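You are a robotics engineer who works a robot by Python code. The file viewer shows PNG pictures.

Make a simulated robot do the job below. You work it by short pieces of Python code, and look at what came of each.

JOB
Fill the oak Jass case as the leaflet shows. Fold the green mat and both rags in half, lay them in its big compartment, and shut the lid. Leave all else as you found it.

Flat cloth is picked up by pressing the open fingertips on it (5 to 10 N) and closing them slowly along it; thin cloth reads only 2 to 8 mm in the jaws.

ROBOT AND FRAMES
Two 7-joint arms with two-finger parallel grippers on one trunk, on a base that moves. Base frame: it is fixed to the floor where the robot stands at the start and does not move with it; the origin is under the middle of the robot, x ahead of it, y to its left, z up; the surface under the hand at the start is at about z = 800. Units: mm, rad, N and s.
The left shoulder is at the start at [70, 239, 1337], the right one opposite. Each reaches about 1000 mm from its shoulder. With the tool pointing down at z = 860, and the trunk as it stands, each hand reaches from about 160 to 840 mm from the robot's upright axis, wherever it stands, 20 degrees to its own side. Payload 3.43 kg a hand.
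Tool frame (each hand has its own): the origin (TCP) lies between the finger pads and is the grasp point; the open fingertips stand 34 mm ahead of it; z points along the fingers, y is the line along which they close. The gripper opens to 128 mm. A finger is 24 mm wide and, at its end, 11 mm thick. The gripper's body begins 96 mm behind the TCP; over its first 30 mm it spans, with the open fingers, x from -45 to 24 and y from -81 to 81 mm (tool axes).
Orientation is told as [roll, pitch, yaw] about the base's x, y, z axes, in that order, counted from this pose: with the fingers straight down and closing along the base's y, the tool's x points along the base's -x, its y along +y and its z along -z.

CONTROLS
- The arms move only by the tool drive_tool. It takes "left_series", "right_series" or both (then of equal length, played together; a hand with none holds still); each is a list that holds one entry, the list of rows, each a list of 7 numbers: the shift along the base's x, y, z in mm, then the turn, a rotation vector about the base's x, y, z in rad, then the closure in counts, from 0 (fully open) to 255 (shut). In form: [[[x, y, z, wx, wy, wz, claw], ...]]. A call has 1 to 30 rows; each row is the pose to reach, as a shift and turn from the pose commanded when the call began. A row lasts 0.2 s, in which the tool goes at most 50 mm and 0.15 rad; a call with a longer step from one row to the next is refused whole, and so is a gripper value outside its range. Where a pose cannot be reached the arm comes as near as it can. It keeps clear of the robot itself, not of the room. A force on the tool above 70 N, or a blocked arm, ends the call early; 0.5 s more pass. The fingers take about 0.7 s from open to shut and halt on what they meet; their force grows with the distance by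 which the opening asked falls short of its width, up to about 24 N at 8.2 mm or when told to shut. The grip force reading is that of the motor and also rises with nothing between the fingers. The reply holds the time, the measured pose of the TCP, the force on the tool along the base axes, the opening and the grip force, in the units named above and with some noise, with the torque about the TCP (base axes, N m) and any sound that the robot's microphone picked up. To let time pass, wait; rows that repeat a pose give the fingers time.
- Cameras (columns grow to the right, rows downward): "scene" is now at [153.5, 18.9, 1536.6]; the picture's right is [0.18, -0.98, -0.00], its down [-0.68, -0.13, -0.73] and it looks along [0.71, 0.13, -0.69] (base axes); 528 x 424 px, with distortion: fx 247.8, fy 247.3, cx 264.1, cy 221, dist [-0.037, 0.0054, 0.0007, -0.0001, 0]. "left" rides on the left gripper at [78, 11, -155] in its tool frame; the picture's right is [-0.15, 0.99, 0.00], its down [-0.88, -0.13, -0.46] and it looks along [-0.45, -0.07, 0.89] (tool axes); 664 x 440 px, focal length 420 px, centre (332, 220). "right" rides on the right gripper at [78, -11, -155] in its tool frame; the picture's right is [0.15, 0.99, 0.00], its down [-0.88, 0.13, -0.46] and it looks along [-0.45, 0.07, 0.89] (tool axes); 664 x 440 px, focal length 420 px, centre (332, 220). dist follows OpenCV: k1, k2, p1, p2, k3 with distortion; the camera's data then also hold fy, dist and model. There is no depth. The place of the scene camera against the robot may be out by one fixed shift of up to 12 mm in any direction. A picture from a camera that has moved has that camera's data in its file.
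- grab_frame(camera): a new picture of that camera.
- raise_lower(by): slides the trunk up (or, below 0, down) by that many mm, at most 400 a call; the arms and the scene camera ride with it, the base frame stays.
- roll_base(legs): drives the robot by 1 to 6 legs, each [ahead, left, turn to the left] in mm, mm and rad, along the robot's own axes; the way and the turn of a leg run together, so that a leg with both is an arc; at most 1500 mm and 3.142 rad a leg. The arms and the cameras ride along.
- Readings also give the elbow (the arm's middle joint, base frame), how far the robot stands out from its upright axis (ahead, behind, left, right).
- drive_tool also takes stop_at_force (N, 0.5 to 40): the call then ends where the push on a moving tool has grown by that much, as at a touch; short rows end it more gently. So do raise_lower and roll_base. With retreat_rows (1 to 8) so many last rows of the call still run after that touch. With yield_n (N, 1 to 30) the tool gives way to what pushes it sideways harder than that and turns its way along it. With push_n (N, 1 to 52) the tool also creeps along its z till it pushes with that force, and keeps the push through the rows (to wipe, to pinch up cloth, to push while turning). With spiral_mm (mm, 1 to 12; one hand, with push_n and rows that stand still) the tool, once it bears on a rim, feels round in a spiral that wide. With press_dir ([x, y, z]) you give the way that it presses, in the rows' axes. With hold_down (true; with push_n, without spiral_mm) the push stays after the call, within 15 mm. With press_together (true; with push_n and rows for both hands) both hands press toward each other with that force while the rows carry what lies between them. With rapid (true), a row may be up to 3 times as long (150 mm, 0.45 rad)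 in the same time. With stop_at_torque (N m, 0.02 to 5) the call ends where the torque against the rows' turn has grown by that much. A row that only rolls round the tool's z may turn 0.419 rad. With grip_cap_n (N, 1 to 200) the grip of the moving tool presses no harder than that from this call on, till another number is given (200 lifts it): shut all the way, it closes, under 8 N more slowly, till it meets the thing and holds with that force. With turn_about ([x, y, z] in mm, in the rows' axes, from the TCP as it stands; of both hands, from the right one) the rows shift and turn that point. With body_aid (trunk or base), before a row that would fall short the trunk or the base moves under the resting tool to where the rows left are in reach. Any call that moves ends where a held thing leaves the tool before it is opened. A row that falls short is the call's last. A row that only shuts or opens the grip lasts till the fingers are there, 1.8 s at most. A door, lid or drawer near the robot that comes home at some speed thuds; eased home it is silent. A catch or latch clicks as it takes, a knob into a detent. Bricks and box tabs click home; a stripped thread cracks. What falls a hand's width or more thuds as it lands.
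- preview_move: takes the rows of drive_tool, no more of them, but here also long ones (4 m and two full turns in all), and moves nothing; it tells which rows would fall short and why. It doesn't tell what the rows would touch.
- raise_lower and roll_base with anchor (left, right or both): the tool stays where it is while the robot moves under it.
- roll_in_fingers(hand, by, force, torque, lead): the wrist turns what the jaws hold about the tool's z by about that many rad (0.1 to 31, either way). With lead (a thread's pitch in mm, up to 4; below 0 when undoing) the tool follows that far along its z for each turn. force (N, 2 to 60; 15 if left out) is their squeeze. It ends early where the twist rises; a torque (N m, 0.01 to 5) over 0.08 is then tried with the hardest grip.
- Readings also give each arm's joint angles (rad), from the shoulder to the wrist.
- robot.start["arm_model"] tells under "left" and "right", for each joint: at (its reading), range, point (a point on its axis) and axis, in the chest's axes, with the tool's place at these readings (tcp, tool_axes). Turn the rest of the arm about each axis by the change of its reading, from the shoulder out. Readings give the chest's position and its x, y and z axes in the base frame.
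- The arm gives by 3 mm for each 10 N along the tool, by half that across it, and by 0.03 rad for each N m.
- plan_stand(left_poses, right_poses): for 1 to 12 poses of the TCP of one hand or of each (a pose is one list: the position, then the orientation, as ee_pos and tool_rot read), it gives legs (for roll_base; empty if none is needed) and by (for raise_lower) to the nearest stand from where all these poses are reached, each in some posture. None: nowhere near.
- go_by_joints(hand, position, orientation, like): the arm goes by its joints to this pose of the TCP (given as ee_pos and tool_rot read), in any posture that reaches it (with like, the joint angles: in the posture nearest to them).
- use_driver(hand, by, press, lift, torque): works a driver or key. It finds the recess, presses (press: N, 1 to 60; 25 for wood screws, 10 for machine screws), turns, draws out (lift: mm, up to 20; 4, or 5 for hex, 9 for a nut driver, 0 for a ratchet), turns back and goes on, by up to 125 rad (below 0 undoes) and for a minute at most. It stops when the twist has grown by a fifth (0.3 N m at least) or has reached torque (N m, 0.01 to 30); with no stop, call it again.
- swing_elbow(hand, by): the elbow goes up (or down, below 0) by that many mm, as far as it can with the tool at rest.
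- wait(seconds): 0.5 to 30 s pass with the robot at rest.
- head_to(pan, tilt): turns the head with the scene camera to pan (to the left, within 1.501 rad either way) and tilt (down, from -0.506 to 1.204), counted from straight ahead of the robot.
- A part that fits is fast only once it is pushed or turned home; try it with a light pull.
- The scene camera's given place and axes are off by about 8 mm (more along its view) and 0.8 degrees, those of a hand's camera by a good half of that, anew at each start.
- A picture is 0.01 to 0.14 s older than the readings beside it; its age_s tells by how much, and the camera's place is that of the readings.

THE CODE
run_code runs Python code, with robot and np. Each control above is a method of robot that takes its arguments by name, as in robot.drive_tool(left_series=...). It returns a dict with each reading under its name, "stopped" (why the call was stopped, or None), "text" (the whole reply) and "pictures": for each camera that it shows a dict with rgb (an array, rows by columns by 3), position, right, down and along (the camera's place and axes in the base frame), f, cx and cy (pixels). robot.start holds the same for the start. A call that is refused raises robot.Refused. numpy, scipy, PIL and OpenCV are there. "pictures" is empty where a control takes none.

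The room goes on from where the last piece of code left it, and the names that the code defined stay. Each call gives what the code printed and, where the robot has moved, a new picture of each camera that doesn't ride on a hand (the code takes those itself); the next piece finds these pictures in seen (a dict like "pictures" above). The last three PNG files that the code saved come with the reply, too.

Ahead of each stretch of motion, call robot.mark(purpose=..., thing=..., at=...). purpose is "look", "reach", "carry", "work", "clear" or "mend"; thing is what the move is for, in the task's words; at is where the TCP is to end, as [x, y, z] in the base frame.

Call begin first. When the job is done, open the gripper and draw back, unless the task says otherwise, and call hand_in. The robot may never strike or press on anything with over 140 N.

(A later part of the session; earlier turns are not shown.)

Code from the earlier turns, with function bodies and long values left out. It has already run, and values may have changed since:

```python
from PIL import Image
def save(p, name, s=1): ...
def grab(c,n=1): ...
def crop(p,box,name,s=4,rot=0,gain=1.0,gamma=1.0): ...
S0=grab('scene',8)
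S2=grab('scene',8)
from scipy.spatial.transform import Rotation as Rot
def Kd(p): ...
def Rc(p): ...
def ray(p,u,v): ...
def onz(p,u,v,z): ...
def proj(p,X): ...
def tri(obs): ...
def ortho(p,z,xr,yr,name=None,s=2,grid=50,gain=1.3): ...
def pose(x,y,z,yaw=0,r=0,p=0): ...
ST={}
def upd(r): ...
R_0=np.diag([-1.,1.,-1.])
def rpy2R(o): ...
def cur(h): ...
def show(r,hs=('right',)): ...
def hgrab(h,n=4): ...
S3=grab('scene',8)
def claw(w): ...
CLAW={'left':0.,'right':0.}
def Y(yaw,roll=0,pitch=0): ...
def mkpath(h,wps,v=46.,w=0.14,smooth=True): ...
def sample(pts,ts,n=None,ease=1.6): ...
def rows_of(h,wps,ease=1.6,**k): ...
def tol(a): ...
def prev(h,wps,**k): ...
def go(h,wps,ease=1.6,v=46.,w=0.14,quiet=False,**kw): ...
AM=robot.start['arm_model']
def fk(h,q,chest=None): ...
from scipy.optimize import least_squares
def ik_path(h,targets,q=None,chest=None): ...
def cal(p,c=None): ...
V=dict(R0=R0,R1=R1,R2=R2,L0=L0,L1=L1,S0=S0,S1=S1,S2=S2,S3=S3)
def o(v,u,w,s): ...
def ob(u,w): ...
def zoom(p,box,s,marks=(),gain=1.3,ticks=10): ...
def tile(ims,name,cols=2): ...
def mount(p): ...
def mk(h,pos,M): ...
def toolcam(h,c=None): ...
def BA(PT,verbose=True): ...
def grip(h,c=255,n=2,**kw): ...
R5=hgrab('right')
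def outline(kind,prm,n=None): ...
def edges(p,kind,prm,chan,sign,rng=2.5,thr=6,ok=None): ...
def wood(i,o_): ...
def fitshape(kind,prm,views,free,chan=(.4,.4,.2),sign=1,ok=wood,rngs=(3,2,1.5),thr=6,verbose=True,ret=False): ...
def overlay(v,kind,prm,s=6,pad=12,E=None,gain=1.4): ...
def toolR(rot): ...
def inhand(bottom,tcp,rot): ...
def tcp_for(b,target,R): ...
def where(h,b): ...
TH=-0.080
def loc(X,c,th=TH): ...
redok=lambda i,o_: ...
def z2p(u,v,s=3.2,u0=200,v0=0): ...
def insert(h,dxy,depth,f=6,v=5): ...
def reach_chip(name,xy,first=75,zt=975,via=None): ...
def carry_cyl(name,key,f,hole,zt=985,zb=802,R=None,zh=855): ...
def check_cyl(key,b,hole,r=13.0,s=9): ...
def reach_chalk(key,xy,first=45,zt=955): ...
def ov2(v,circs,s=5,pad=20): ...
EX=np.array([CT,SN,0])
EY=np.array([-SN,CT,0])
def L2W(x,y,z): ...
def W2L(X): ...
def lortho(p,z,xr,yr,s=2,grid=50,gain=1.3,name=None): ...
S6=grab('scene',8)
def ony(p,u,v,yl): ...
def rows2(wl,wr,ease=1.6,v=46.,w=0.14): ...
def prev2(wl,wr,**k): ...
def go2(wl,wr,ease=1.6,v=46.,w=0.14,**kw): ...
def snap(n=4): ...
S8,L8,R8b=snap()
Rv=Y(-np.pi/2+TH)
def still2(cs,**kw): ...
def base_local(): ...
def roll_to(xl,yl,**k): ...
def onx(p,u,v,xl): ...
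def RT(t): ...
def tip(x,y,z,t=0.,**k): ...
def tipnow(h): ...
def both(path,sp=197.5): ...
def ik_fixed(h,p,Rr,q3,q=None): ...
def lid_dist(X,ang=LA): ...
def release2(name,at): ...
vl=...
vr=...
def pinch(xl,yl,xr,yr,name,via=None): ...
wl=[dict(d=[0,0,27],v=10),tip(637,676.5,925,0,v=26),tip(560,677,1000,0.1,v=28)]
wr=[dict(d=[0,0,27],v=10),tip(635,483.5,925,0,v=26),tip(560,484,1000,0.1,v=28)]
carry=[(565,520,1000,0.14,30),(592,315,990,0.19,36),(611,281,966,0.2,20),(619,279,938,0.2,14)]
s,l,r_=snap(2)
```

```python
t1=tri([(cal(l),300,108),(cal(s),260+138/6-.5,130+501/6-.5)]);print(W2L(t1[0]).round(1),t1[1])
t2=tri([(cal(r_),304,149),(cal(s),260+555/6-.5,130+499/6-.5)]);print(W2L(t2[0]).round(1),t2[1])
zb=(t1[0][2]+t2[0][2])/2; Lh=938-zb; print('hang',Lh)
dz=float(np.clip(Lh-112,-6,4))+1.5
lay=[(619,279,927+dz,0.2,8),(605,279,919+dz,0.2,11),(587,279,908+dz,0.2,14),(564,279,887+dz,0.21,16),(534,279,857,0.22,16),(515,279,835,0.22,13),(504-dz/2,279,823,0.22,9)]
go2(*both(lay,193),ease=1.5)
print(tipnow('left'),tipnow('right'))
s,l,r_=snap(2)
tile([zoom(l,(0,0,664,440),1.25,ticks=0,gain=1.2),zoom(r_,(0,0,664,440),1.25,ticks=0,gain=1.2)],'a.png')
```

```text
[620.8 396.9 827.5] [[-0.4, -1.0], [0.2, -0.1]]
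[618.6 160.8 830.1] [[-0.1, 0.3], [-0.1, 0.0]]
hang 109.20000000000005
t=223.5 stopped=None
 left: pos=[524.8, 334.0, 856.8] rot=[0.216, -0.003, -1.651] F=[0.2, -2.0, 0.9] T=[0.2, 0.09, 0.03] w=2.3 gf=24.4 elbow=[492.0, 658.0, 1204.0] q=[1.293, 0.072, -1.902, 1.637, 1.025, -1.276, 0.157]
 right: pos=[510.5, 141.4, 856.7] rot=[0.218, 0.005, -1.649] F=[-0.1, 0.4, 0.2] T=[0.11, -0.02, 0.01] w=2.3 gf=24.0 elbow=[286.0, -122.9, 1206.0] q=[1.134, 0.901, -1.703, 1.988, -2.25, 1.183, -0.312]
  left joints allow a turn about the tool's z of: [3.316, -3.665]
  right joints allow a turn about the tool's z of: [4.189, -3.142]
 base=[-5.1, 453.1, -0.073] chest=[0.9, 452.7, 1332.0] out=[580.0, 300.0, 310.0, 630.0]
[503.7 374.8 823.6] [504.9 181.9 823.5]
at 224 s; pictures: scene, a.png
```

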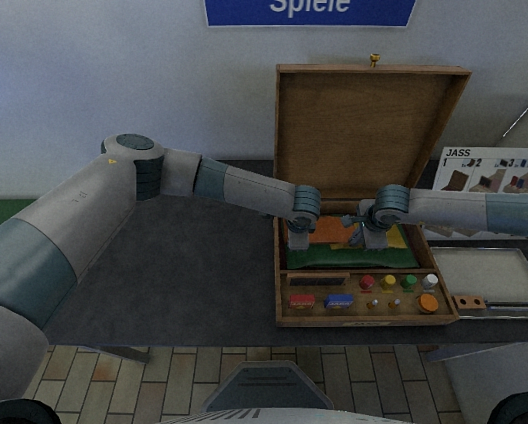

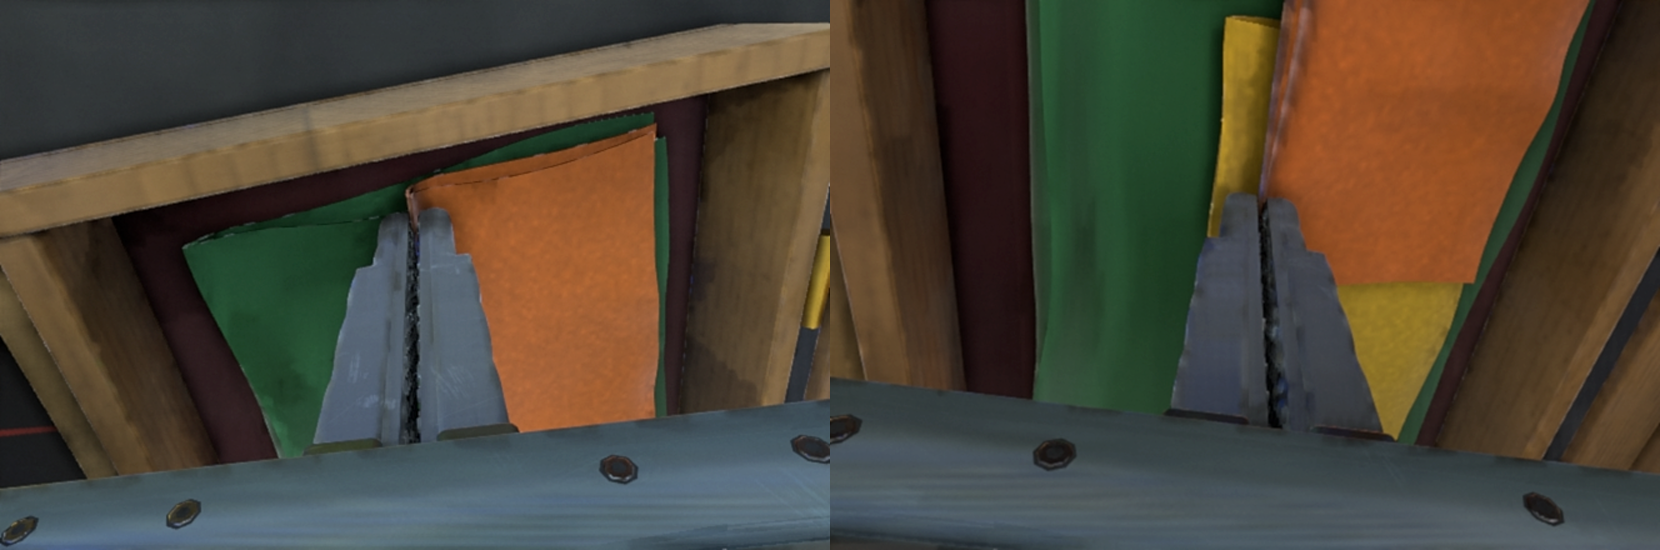

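```python
HX,HZ=649.,860.5
KN=np.array([754,197.5,1260.])
def knob_at(dth,K=None):  # dth: angle closed so far
    K=KN if K is None else K
    d=K[[0,2]]-[HX,HZ];c,s_=np.cos(dth),np.sin(dth)
    return np.array([HX+c*d[0]-s_*d[1],K[1],HZ+s_*d[0]+c*d[1]])
def Rk(phi): return Rot.from_rotvec(-phi*EY)*Rot.from_euler('z',TH)
def tcp_k(Kl,phi,back=24): return L2W(Kl[0]-back*np.sin(phi),Kl[1],Kl[2]+back*np.cos(phi))
print(knob_at(np.radians(100)))
rng_=np.array(AM['right']['range'])
def test(bx,by,ph0,ph1,dz=0):
    ch=L2W(bx+6,by,1333+dz);q=np.array([1.9,0.8,-1.7,1.2,-1.2,1.3,-1.9]);out=[]
    for d in np.linspace(0,100,11):
        ph=np.radians(np.interp(d,[0,55,100],[ph0,ph1,ph1]));p=tcp_k(knob_at(np.radians(d)),ph);Rr=Rk(ph)
        def f(x):
            t,Rt,pts=fk('right',x,ch); return np.r_[(p-t)/10,10*Rot.from_matrix(Rr.as_matrix()@R_0@Rt.T).as_rotvec(),0.1*(x[2]+1.7)]
        s_=least_squares(f,q);q=s_.x;pts=fk('right',q,ch)[2]
        out.append((int(d),q.round(2).tolist(),W2L(pts[3]).round().tolist(),int(np.linalg.norm(pts[5]-pts[1])),round(float(np.minimum(q-rng_[:,0],rng_[:,1]-q).min()),2)))
    return out
for cfg in((-215,646,55,45,0),(-240,600,60,42,0),(-235,452,55,50,120),(-260,500,62,38,0)):
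    print(cfg)
    for o_ in test(*cfg)[::1]: print('  ',o_)
```

```text
[237.33624402 197.5        894.53236709]
(-215, 646, 55, 45, 0)
   (0, [1.73, 0.69, -1.7, 0.9, -1.72, 0.7, -2.82], [206.0, 160.0, 1385.0], 718, 0.18)
   (10, [1.8, 0.87, -1.7, 1.26, -1.88, 0.81, -2.6], [153.0, 100.0, 1395.0], 658, 0.41)
   (20, [1.84, 1.02, -1.7, 1.54, -1.95, 0.92, -2.47], [102.0, 59.0, 1394.0], 597, 0.54)
   (30, [1.86, 1.16, -1.7, 1.78, -1.99, 1.0, -2.38], [53.0, 27.0, 1386.0], 536, 0.63)
   (40, [1.86, 1.29, -1.7, 1.99, -2.03, 1.06, -2.3], [5.0, 5.0, 1370.0], 477, 0.52)
   (50, [1.81, 1.41, -1.7, 2.17, -2.08, 1.08, -2.25], [-41.0, -11.0, 1352.0], 424, 0.35)
   (60, [1.7, 1.52, -1.7, 2.31, -2.18, 1.05, -2.18], [-87.0, -20.0, 1335.0], 377, 0.2)
   (70, [1.51, 1.61, -1.7, 2.41, -2.39, 0.96, -2.07], [-126.0, -23.0, 1327.0], 344, 0.1)
   (80, [1.25, 1.65, -1.7, 2.45, -2.7, 0.86, -1.88], [-141.0, -23.0, 1328.0], 333, 0.07)
   (90, [0.98, 1.6, -1.7, 2.4, -3.05, 0.81, -1.63], [-127.0, -23.0, 1318.0], 347, -0.19)
   (100, [0.78, 1.51, -1.7, 2.29, -3.33, 0.8, -1.43], [-102.0, -19.0, 1287.0], 383, -0.47)
(-240, 600, 60, 42, 0)
   (0, [1.7, 0.63, -1.7, 0.91, -1.88, 0.61, -2.64], [196.0, 137.0, 1377.0], 717, 0.36)
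   (10, [1.77, 0.8, -1.7, 1.26, -2.01, 0.77, -2.45], [150.0, 77.0, 1392.0], 658, 0.55)
   (20, [1.82, 0.94, -1.7, 1.53, -2.04, 0.91, -2.35], [107.0, 36.0, 1396.0], 599, 0.65)
   (30, [1.84, 1.06, -1.7, 1.76, -2.05, 1.02, -2.27], [65.0, 4.0, 1392.0], 541, 0.73)
   (40, [1.85, 1.17, -1.7, 1.96, -2.05, 1.1, -2.21], [26.0, -20.0, 1382.0], 485, 0.55)
   (50, [1.81, 1.27, -1.7, 2.13, -2.07, 1.15, -2.15], [-11.0, -38.0, 1366.0], 433, 0.38)
   (60, [1.72, 1.37, -1.7, 2.29, -2.16, 1.15, -2.08], [-47.0, -52.0, 1345.0], 385, 0.23)
   (70, [1.55, 1.45, -1.7, 2.41, -2.35, 1.11, -1.98], [-80.0, -60.0, 1326.0], 346, 0.11)
   (80, [1.31, 1.48, -1.7, 2.45, -2.61, 1.04, -1.85], [-99.0, -63.0, 1310.0], 330, 0.06)
   (90, [1.07, 1.46, -1.7, 2.43, -2.89, 0.98, -1.7], [-98.0, -61.0, 1290.0], 340, -0.03)
   (100, [0.87, 1.39, -1.7, 2.32, -3.13, 0.94, -1.55], [-84.0, -55.0, 1258.0], 374, -0.27)
(-235, 452, 55, 50, 120)
   (0, [1.56, 0.46, -1.7, 0.99, -2.21, 0.7, -2.23], [237.0, 54.0, 1445.0], 705, 0.65)
   (10, [1.6, 0.62, -1.7, 1.37, -2.34, 0.87, -2.03], [206.0, -8.0, 1458.0], 635, 0.52)
   (20, [1.61, 0.74, -1.7, 1.67, -2.42, 1.0, -1.9], [176.0, -51.0, 1462.0], 566, 0.44)
   (30, [1.59, 0.84, -1.7, 1.92, -2.48, 1.12, -1.79], [149.0, -83.0, 1455.0], 498, 0.38)
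   (40, [1.54, 0.91, -1.7, 2.13, -2.56, 1.23, -1.7], [126.0, -106.0, 1439.0], 436, 0.3)
   (50, [1.44, 0.97, -1.7, 2.29, -2.68, 1.32, -1.61], [106.0, -121.0, 1412.0], 383, 0.19)
   (60, [1.28, 1.0, -1.7, 2.41, -2.84, 1.4, -1.55], [86.0, -129.0, 1373.0], 346, 0.02)
   (70, [1.07, 1.01, -1.7, 2.45, -3.05, 1.44, -1.51], [62.0, -131.0, 1325.0], 332, -0.19)
   (80, [0.86, 1.0, -1.7, 2.41, -3.26, 1.42, -1.48], [33.0, -129.0, 1280.0], 346, -0.4)
   (90, [0.69, 0.97, -1.7, 2.29, -3.44, 1.36, -1.43], [8.0, -120.0, 1241.0], 384, -0.57)
   (100, [0.57, 0.91, -1.7, 2.11, -3.56, 1.27, -1.35], [-8.0, -104.0, 1207.0], 439, -0.7)
(-260, 500, 62, 38, 0)
   (0, [1.69, 0.49, -1.7, 0.91, -2.09, 0.64, -2.39], [204.0, 89.0, 1375.0], 716, 0.62)
   (10, [1.76, 0.65, -1.7, 1.26, -2.14, 0.83, -2.25], [170.0, 30.0, 1396.0], 658, 0.72)
   (20, [1.81, 0.76, -1.7, 1.53, -2.13, 0.99, -2.17], [137.0, -11.0, 1406.0], 601, 0.73)
   (30, [1.84, 0.86, -1.7, 1.75, -2.1, 1.11, -2.1], [107.0, -43.0, 1409.0], 544, 0.76)
   (40, [1.85, 0.95, -1.7, 1.95, -2.07, 1.21, -2.02], [81.0, -68.0, 1403.0], 489, 0.56)
   (50, [1.82, 1.02, -1.7, 2.12, -2.06, 1.27, -1.95], [59.0, -87.0, 1390.0], 439, 0.4)
   (60, [1.74, 1.09, -1.7, 2.28, -2.13, 1.31, -1.86], [40.0, -103.0, 1365.0], 388, 0.24)
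   (70, [1.58, 1.14, -1.7, 2.41, -2.31, 1.33, -1.75], [22.0, -115.0, 1330.0], 344, 0.1)
   (80, [1.38, 1.17, -1.7, 2.48, -2.53, 1.33, -1.67], [8.0, -120.0, 1289.0], 322, 0.03)
   (90, [1.15, 1.16, -1.7, 2.46, -2.76, 1.31, -1.62], [-4.0, -118.0, 1246.0], 327, 0.05)
   (100, [0.95, 1.12, -1.7, 2.37, -2.96, 1.24, -1.57], [-13.0, -111.0, 1205.0], 358, -0.09)
at 224 s; pictures: none, as the robot has not moved
```

```python
def prev_arc(bx,by,ph,dz=0,flip=False,ret=False):
    b0,_=base_local(); sh=L2W(bx-b0[0],by-b0[1],dz)
    p0,R0_=cur('right');rows=[]
    F=Rot.from_euler('z',-np.pi) if flip else Rot.identity()
    def add(p,Rr): rows.append([*(p-sh-p0),*(Rr*R0_.inv()).as_rotvec(),0.])
    add(p0+sh+[0,0,120],R0_)
    def RK(phi): return Rk(phi)*F
    a=np.radians(ph[0]); add(tcp_k(KN,a,140),RK(a))
    for d in np.linspace(0,100,21):
        a=np.radians(np.interp(d,[0,50,100],ph)); add(tcp_k(knob_at(np.radians(d)),a),RK(a))
    add(tcp_k(knob_at(np.radians(100)),a,70),RK(a))
    pl,Rl=cur('left'); left=[[0,0,120,0,0,0,0]]+[[*(L2W(b0[0]+430,b0[1]+230,1060)-pl),0,0,0,0]]*(len(rows)-1)
    return robot.preview_move(left_series=tol(left),right_series=tol(rows))['text'][:260]
for cfg in((-215,646,(55,47,45)),(-240,600,(60,45,40)),(-250,560,(62,45,35)),(-270,452,(65,45,30)),(-230,620,(58,42,30))):
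    for flip in(False,True): print(cfg,flip,prev_arc(*cfg,flip=flip))
```

```text
(-215, 646, (55, 47, 45)) False right hand would fall short: row 21, 22, 23, 24 (row 21: joint 3, 5 at its end (1 is at the shoulder); short by 22.0 mm and 0.0 rad; another posture of the arm reaches the last pose; with body_aid the robot looks for a place from which the rows are in reach)
(-215, 646, (55, 47, 45)) True every row is in reach
(-240, 600, (60, 45, 40)) False every row is in reach
(-240, 600, (60, 45, 40)) True every row is in reach
(-250, 560, (62, 45, 35)) False every row is in reach
(-250, 560, (62, 45, 35)) True every row is in reach
(-270, 452, (65, 45, 30)) False every row is in reach
(-270, 452, (65, 45, 30)) True every row is in reach
(-230, 620, (58, 42, 30)) False every row is in reach
(-230, 620, (58, 42, 30)) True every row is in reach
at 224 s; pictures: scene
```

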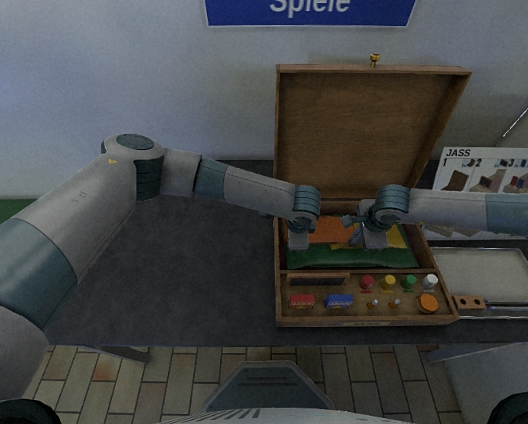

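```python
print(prev_arc(-245,580,(58,45,40),flip=True))
tile([lortho(p,0,(-900,300),(-600,1200),0.45,100,1.4) for p in(L8,R8b,R5,S2)],'a.png',2)
```

```text
every row is in reach
at 224 s; pictures: scene, a.png
```

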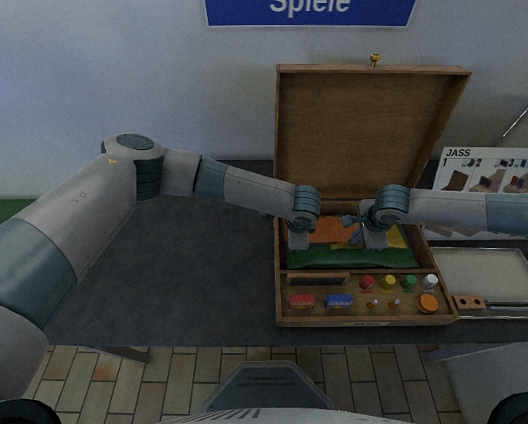

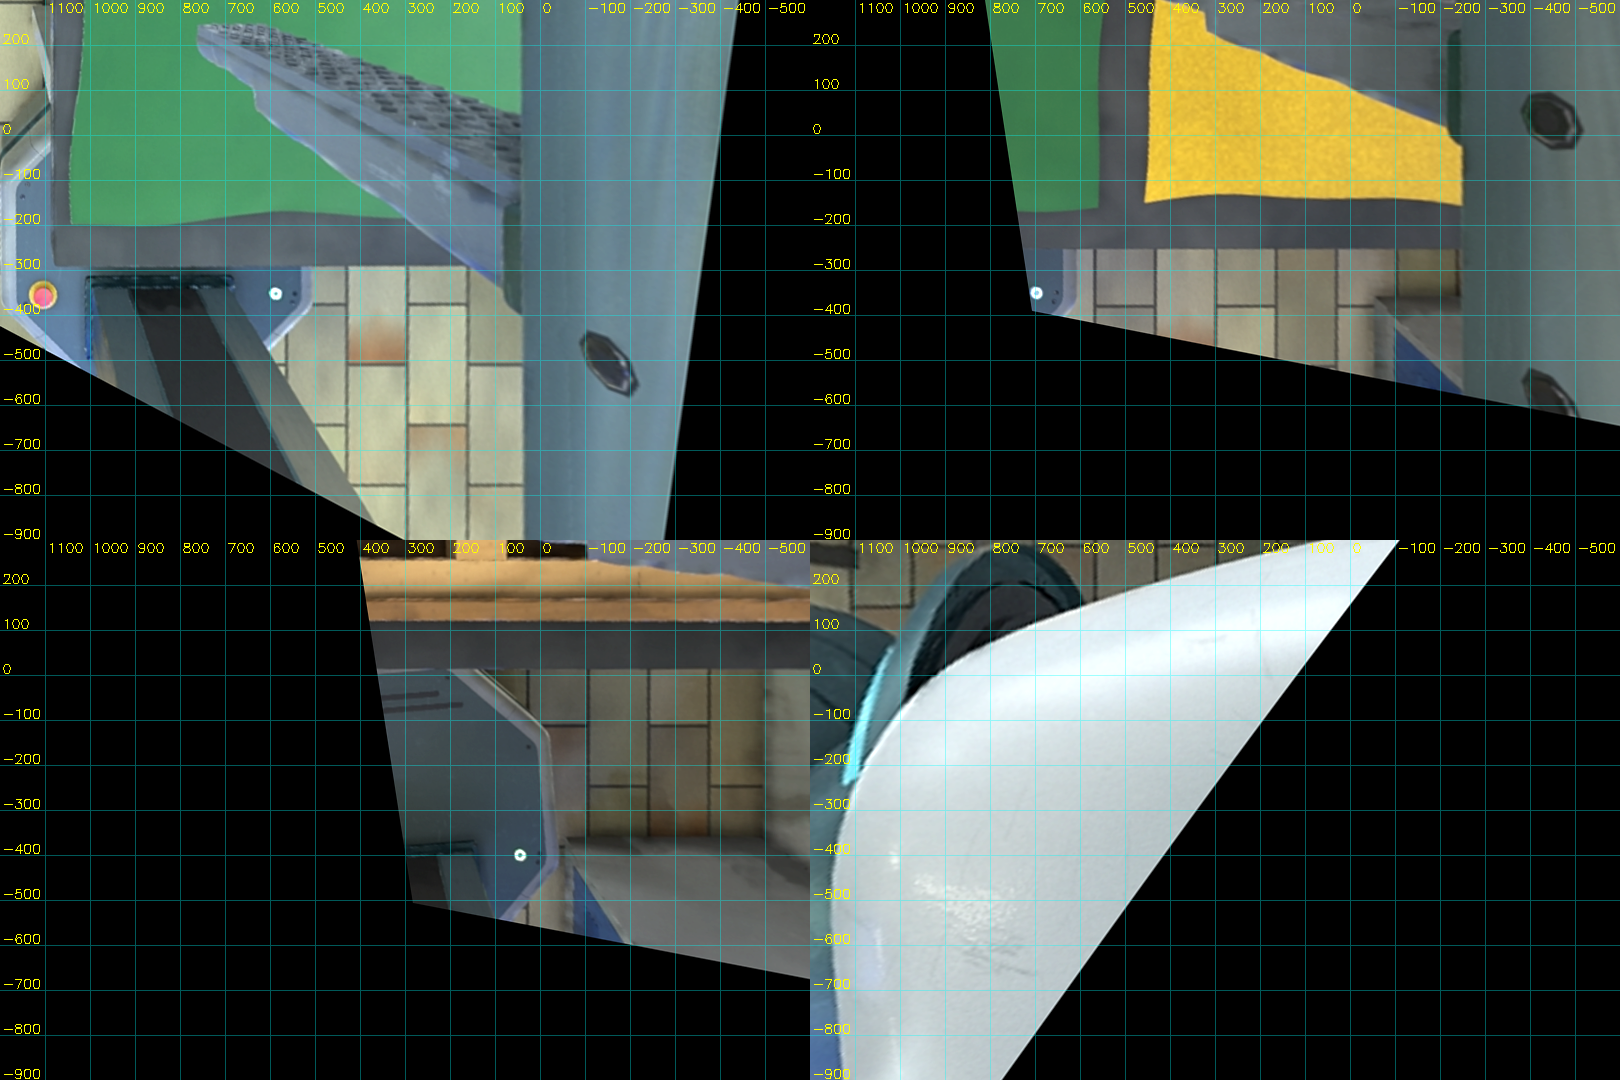

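```python
release2('orange rag',L2W(470,170,1090).round().tolist())
wl=[dict(d=[0,0,25],v=14),dict(p=L2W(490,385,960),v=32),dict(p=L2W(420,640,1080),R=Rv,c=claw(40))]
wr=[dict(d=[0,0,25],v=14),dict(p=L2W(490,182,960),v=32),dict(p=L2W(480,150,1130),R=RT(0.1),c=claw(56))]
prev2(wl,wr);go2(wl,wr)
s,l,r_=snap(5)
FIN=(s,l,r_)
tile([zoom(l,(0,0,664,440),1.25,ticks=0,gain=1.2),zoom(r_,(0,0,664,440),1.25,ticks=0,gain=1.2)],'a.png')
crop(s,(260,180,480,340),'b.png',6,gain=1.7)
```

```text
t=224.2 stopped=None
 left: pos=[520.6, 334.6, 856.5] rot=[0.225, -0.002, -1.653] F=[0.4, -1.2, 0.4] T=[0.2, 0.07, 0.03] w=16.4 gf=0.0 elbow=[492.0, 658.0, 1203.0] q=[1.292, 0.072, -1.906, 1.653, 1.009, -1.283, 0.175]
 right: pos=[506.2, 141.5, 856.5] rot=[0.218, 0.005, -1.649] F=[0.0, -0.6, -0.5] T=[0.13, -0.03, 0.01] w=16.4 gf=0.0 elbow=[284.0, -124.0, 1205.0] q=[1.131, 0.906, -1.703, 1.998, -2.255, 1.185, -0.307]
  left joints allow a turn about the tool's z of: [3.491, -3.665]
  right joints allow a turn about the tool's z of: [4.189, -3.142]
 base=[-5.1, 453.1, -0.073] chest=[0.7, 452.7, 1332.0] out=[580.0, 300.0, 310.0, 630.0]
13 rows: every row is in reach
t=228.4 stopped=None
 left: pos=[470.5, 603.8, 1079.5] rot=[-0.002, 0.002, -1.656] F=[-0.3, -0.4, 0.0] T=[0.08, -0.05, 0.01] w=39.4 gf=0.0 elbow=[432.0, 939.0, 1353.0] q=[1.646, 0.771, -1.716, 2.265, 1.552, -1.466, -0.091]
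 right: pos=[490.5, 111.7, 1130.2] rot=[0.099, 0.002, -1.651] F=[-0.6, -0.5, -0.4] T=[0.1, -0.13, 0.0] w=57.3 gf=0.0 elbow=[265.0, -160.0, 1341.0] q=[1.593, 1.044, -1.496, 2.157, -1.602, 1.595, -0.452]
  left joints allow a turn about the tool's z of: [2.793, -2.967]
  right joints allow a turn about the tool's z of: [3.316, -2.443]
 base=[-5.1, 453.1, -0.073] chest=[0.5, 454.1, 1332.7] out=[570.0, 300.0, 590.0, 670.0]
at 228 s; pictures: scene, a.png, b.png
```

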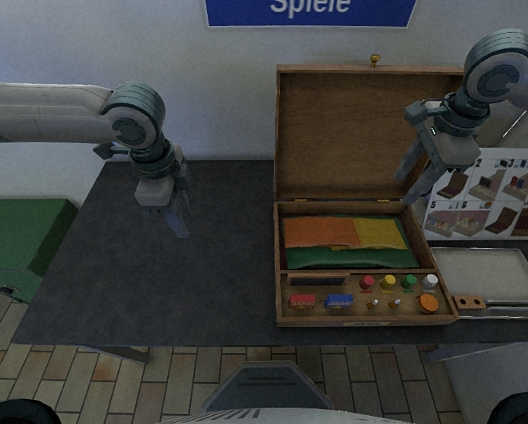

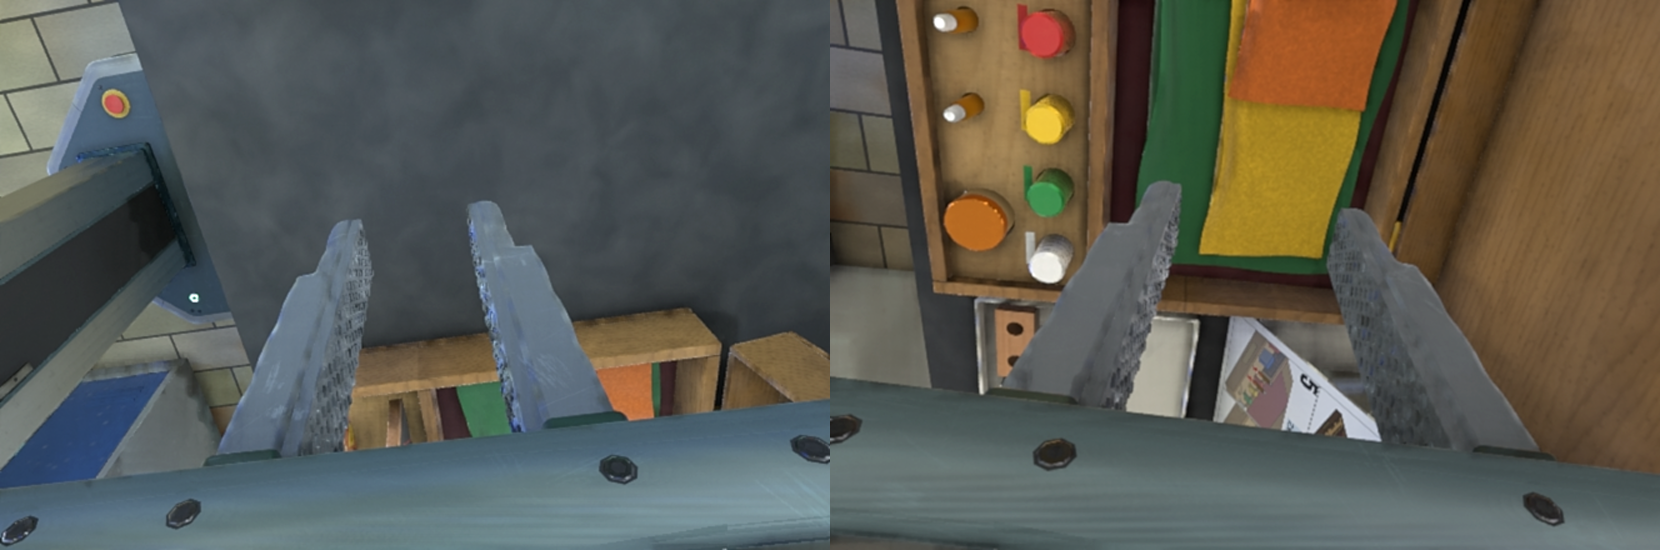

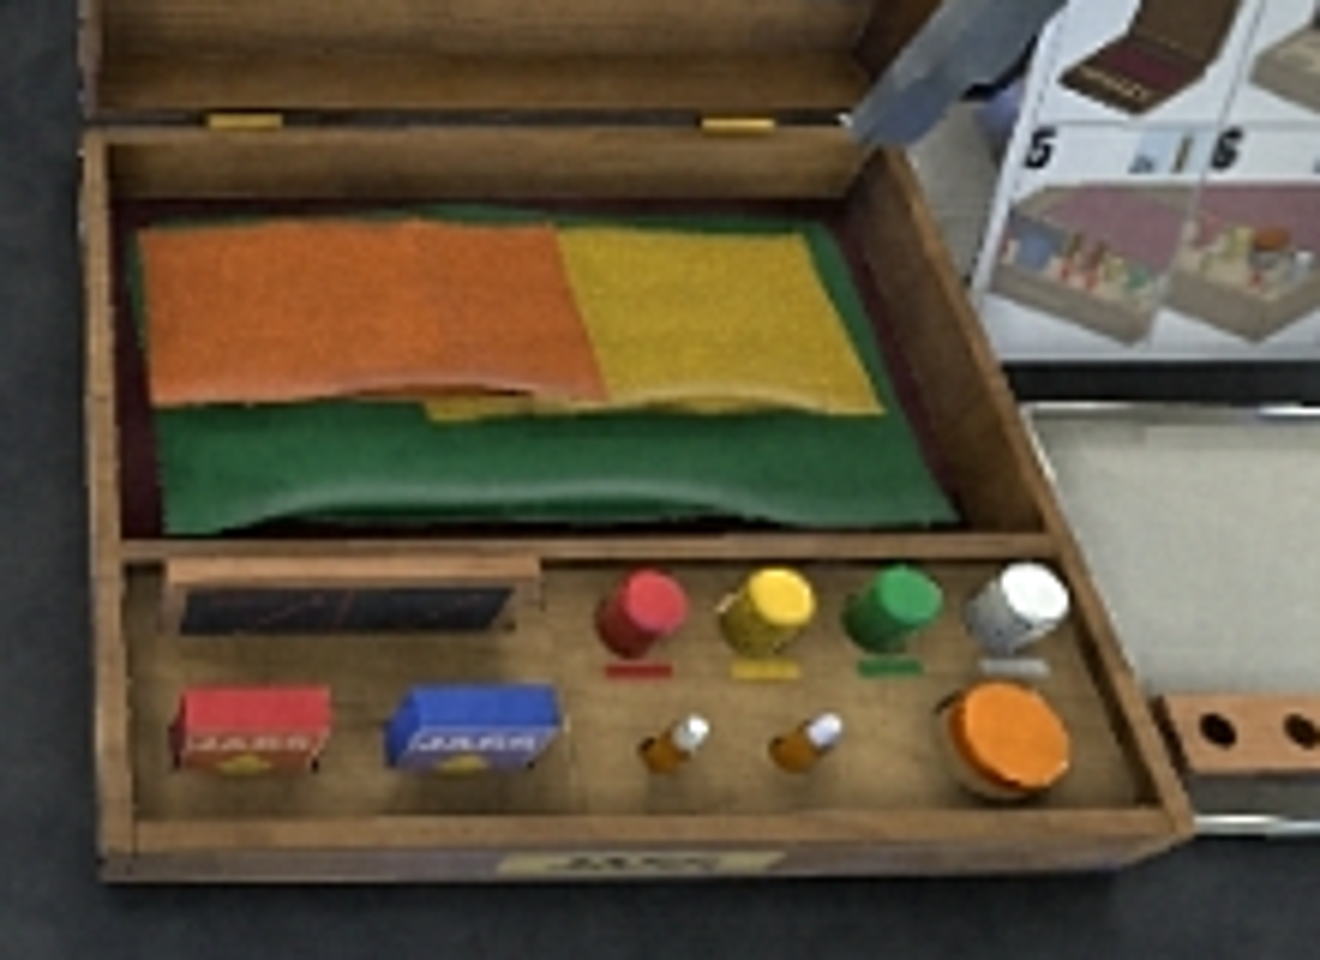

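```python
tile([lortho(r_,818,(380,650),(-40,260),3,20,1.4),lortho(s,815,(380,650),(-40,430),3,20,1.9)],'a.png',1)
for u,v in((600,482),(600,497),(600,512)): print('mat',[onx(s,260+u/6-.5,180+v/6-.5,x) for x in(428,435,442)])
for u,v in((450,376),(450,388)): print('orange',[onx(s,260+u/6-.5,180+v/6-.5,x) for x in(500,507)])
```

```text
mat [array([428. , 185. , 854.1]), array([435. , 179.2, 840.2]), array([442. , 173.3, 826.3])]
mat [array([428. , 180. , 837.9]), array([435. , 174.1, 823.6]), array([442. , 168.1, 809.4])]
mat [array([428. , 174.8, 821. ]), array([435. , 168.8, 806.4]), array([442. , 162.7, 791.8])]
orange [array([500. , 241.2, 833.8]), array([507. , 237.5, 822. ])]
orange [array([500. , 238.5, 821.4]), array([507. , 234.6, 809.5])]
at 228 s; pictures: a.png
```

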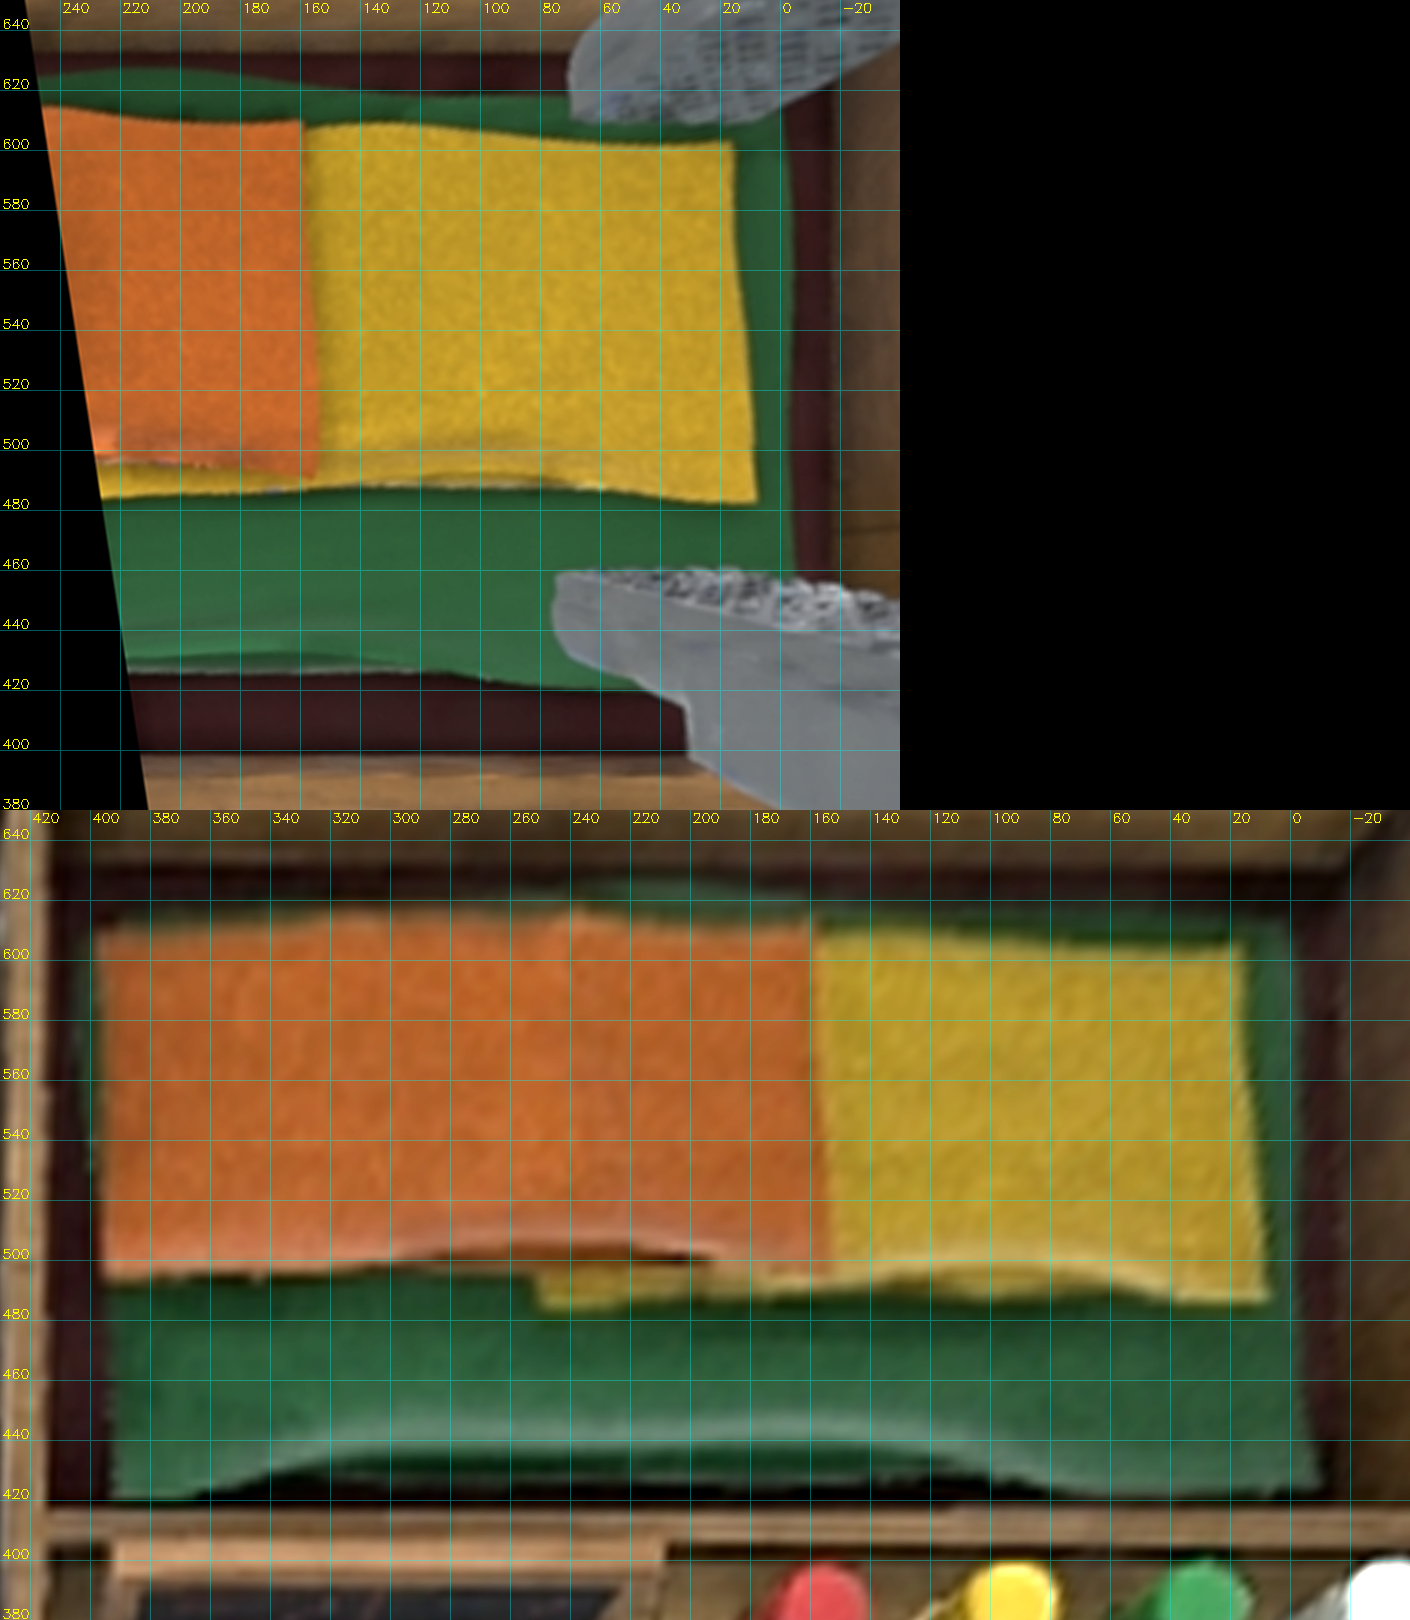

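```python
robot.mark(purpose="reach",thing="lid",at=tcp_k(KN,np.radians(58)).round().tolist())
roll_to(-245,580)
show(robot.head_to(pan=-0.4,tilt=0.72),())
FL=Rot.from_euler('z',-np.pi)
def RK(phi): return Rk(phi)*FL
a=np.radians(58)
p0,Rn=cur('right')
wp=[dict(p=tcp_k(KN,a,190)+[0,0,-15],R=Rot.from_rotvec(0.85*(RK(a)*Rn.inv()).as_rotvec())*Rn),dict(p=tcp_k(KN,a,100),R=RK(a),v=35)]
prev('right',wp)
print(prev_arc(-245,580,(58,45,40),flip=True))
```

```text
t=230.9 stopped=None
 left: pos=[276.4, 747.9, 1079.0] rot=[-0.003, 0.002, -1.656] F=[-0.4, -0.9, -0.4] T=[0.17, -0.08, 0.0] w=39.4 gf=0.1 elbow=[237.0, 1083.0, 1353.0] q=[1.646, 0.77, -1.716, 2.265, 1.552, -1.466, -0.091]
 right: pos=[296.7, 255.8, 1129.7] rot=[0.101, 0.0, -1.651] F=[-0.5, -0.3, 0.4] T=[0.07, -0.06, 0.01] w=57.3 gf=0.1 elbow=[70.0, -15.0, 1341.0] q=[1.593, 1.042, -1.497, 2.157, -1.604, 1.597, -0.45]
 base=[-198.4, 596.9, -0.071] chest=[-193.6, 598.3, 1332.6] out=[580.0, 300.0, 590.0, 660.0]
base local (array([-245.46653936,  579.13586321]), -0.071) [ 215.7  767.6 1079. ] [ 275.3  278.7 1129.7]
t=232.2 stopped=None
 base=[-198.4, 596.8, -0.071] chest=[-194.2, 598.7, 1332.7] out=[570.0, 300.0, 590.0, 660.0]
15 rows: every row is in reach
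every row is in reach
at 232 s; pictures: scene
```

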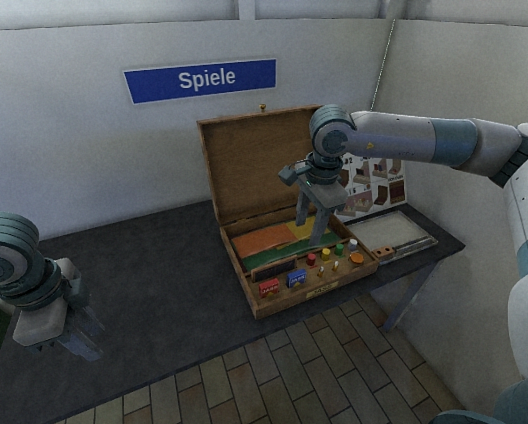

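```python
go('right',wp)
K1=hgrab('right',5);V['K1']=K1
S9=grab('scene',6);S9['hand']='scene';V['S9']=S9
uv=proj(cal(K1),L2W(*KN));print(uv)
crop(K1,(0,0,664,440),'a.png',2)
c=uv[0].astype(int);Image.fromarray(zoom(K1,(c[0]-50,c[1]-50,c[0]+50,c[1]+60),8,[(uv,(0,255,0))],gain=1.2)).save('b.png')
```

```text
t=235.7 stopped=None
 right: pos=[682.5, 142.8, 1313.0] rot=[-0.005, 1.012, 3.056] F=[-1.6, -2.6, 0.4] T=[0.31, -0.1, 0.44] w=57.3 gf=0.0 elbow=[167.0, 63.0, 1347.0] q=[1.581, 0.749, -1.269, 1.239, -2.168, 0.967, 0.572]
  right joints allow a turn about the tool's z of: [2.967, -3.84]
 base=[-198.4, 596.8, -0.071] chest=[-193.5, 598.6, 1333.5] out=[950.0, 300.0, 590.0, 590.0]
[[339.24525534 138.99651345]]
at 236 s; pictures: scene, a.png, b.png
```

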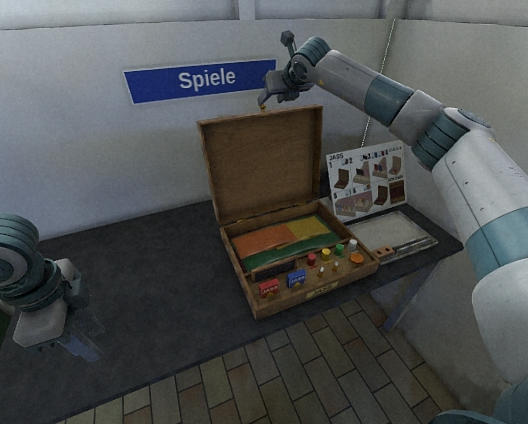

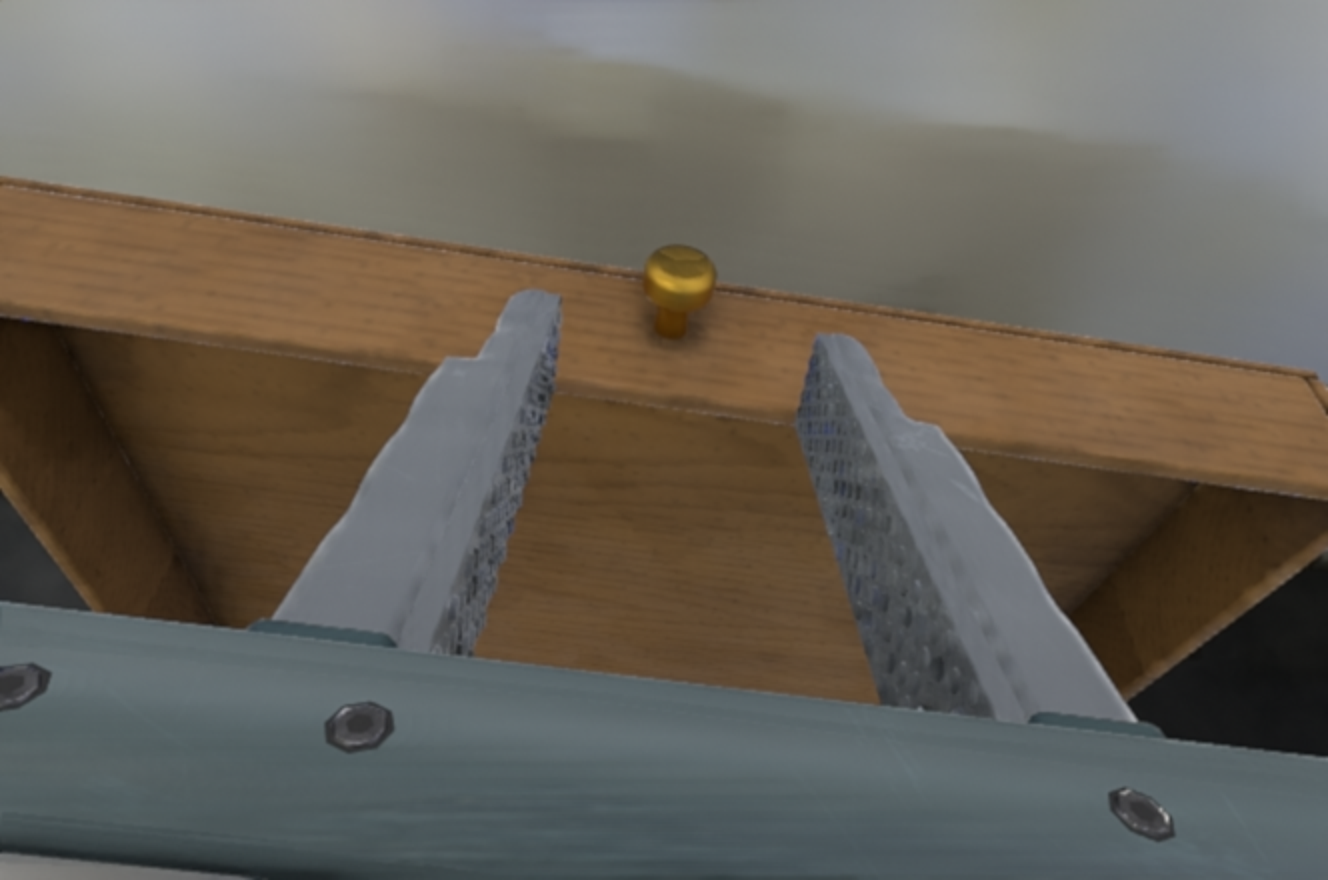

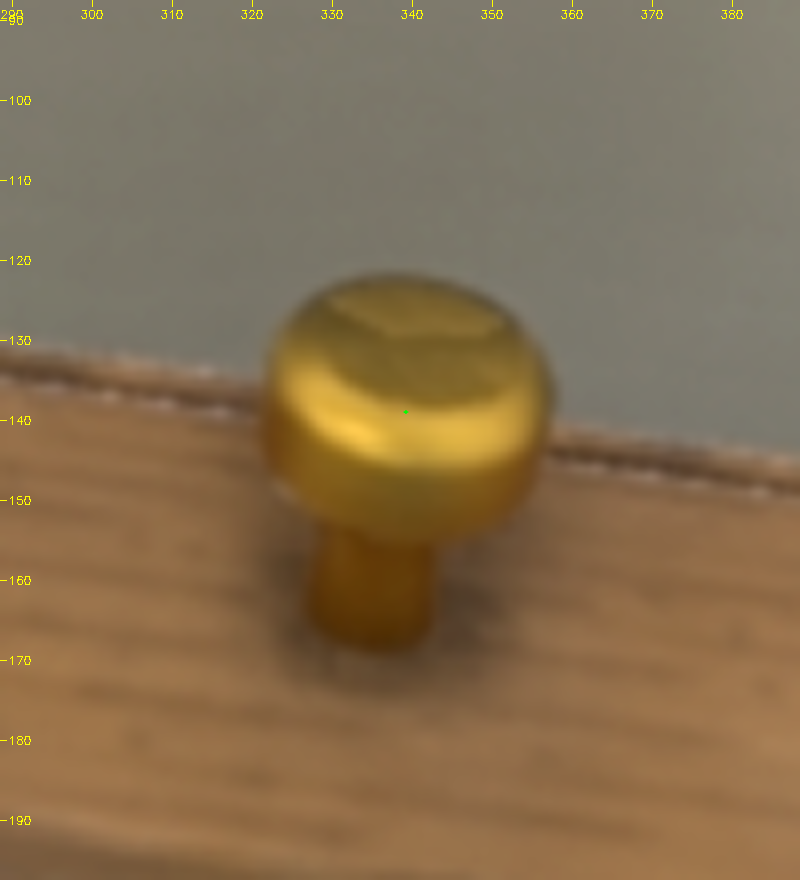

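```python
q=cal(K1)
def on_cyl(u,v,Rr):
    w=ray(q,u,v);o_=W2L(q['position']);wl_=W2L(w)
    d=o_[[0,2]]-[HX,HZ];e=wl_[[0,2]];A=e@e;B=2*d@e;C=d@d-Rr**2
    t=(-B-np.sqrt(B*B-4*A*C))/(2*A);X=o_+t*wl_;return X,np.degrees(np.arctan2(X[2]-HZ,-(X[0]-HX)))
for u,v in((10,158.5),(340,204),(650,247)): print('rim edge',on_cyl(u,v,391))
A0=np.radians(np.mean([on_cyl(u,v,391)[1] for u,v in((10,158.5),(340,204),(650,247))]))
U=np.array([-np.cos(A0),0,np.sin(A0)]);N=np.array([np.sin(A0),0,np.cos(A0)]);H0=np.array([HX,0,HZ])
def on_u(u,v,uu):
    wl_=W2L(ray(q,u,v));o_=W2L(q['position']);X=o_+wl_*(uu-(o_-H0)@U)/(wl_@U);return X.round(1),round((X-H0)@N,1)
print('base',on_u(335,164,391),'back edge',on_u(400,146.5,391),'left corner',on_u(657,185,391))
for uu in(408,410,412,414,416): print(uu,on_u(339.3,138.5,uu))
for k in('S6','S0','S3','S7'): pass
t=tri([(q,339.3,138.5),(cal(S6),226,48.3),(cal(S0),263.8,131.3),(cal(S3),186.7,55.5)]);print(W2L(t[0]),t[1])
```

```text
rim edge (array([ 717.15271606,  379.64571934, 1245.51455465]), np.float64(100.03813574714681))
rim edge (array([ 716.91260476,  192.35009218, 1245.55698035]), np.float64(100.00240565525819))
rim edge (array([ 716.44927209,   -1.71174573, 1245.63841109]), np.float64(99.93346989284669))
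base (array([ 751. ,  197.2, 1239.6]), np.float64(34.7)) back edge (array([ 778.3,  153.1, 1234.7]), np.float64(62.5)) left corner (array([ 777.6,  -36.3, 1234.9]), np.float64(61.7))
408 (array([ 758.5,  197.2, 1255.5]), np.float64(39.3))
410 (array([ 756.3,  197.3, 1257.9]), np.float64(36.7))
412 (array([ 754.1,  197.5, 1260.3]), np.float64(34.1))
414 (array([ 751.9,  197.7, 1262.7]), np.float64(31.5))
416 (array([ 749.7,  197.9, 1265.2]), np.float64(28.9))
[ 753.67051888  196.9592825  1260.9       ] [[1.0, 0.0], [-0.0, 0.1], [-0.2, -0.5], [0.1, 0.4]]
at 236 s; pictures: none, as the robot has not moved
```

```python
KN=np.array([754.,197.3,1260.4]);BK=21.
go('right',[dict(p=tcp_k(KN,a,50),R=RK(a),c=claw(42),v=25),dict(p=tcp_k(KN,a,BK),v=14)])
K2=hgrab('right',3)
t=proj(cal(K2),L2W(*KN));c=t[0].astype(int)
im1=zoom(K2,(c[0]-75,c[1]-55,c[0]+75,c[1]+75),5,[(t,(0,255,0))],gain=1.2)
F0=np.array(ST['right_contact_force'])
grip('right',255,1)
K3=hgrab('right',3)
tile([im1,zoom(K3,(c[0]-75,c[1]-55,c[0]+75,c[1]+75),5,[(proj(cal(K3),L2W(*KN)),(0,255,0))],gain=1.2)],'a.png')
```

```text
t=237.8 stopped=None
 right: pos=[750.6, 138.2, 1271.0] rot=[-0.005, 1.011, 3.058] F=[-1.6, -3.7, 0.4] T=[0.43, -0.11, 0.61] w=43.3 gf=0.0 elbow=[214.0, 123.1, 1336.0] q=[1.55, 0.571, -1.26, 0.86, -2.101, 0.812, 0.37]
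  right joints allow a turn about the tool's z of: [3.142, -3.491]
 base=[-198.4, 596.8, -0.071] chest=[-192.9, 598.9, 1333.5] out=[1020.0, 300.0, 590.0, 520.0]
t=238.6 stopped=None
 right: pos=[750.1, 137.8, 1270.8] rot=[0.003, 1.005, 3.065] F=[-0.9, -3.4, 1.6] T=[0.42, 0.01, 0.4] w=21.4 gf=23.9 elbow=[215.0, 124.0, 1336.0] q=[1.552, 0.569, -1.26, 0.857, -2.1, 0.817, 0.365]
  left_mean force: [-0.06, -0.38, -0.05]
  right_mean force: [-0.69, -3.82, 1.1]
  right joints allow a turn about the tool's z of: [3.142, -3.491]
 base=[-198.4, 596.8, -0.071] chest=[-193.2, 598.9, 1333.5] out=[1020.0, 300.0, 590.0, 520.0]
at 239 s; pictures: scene, a.png
```

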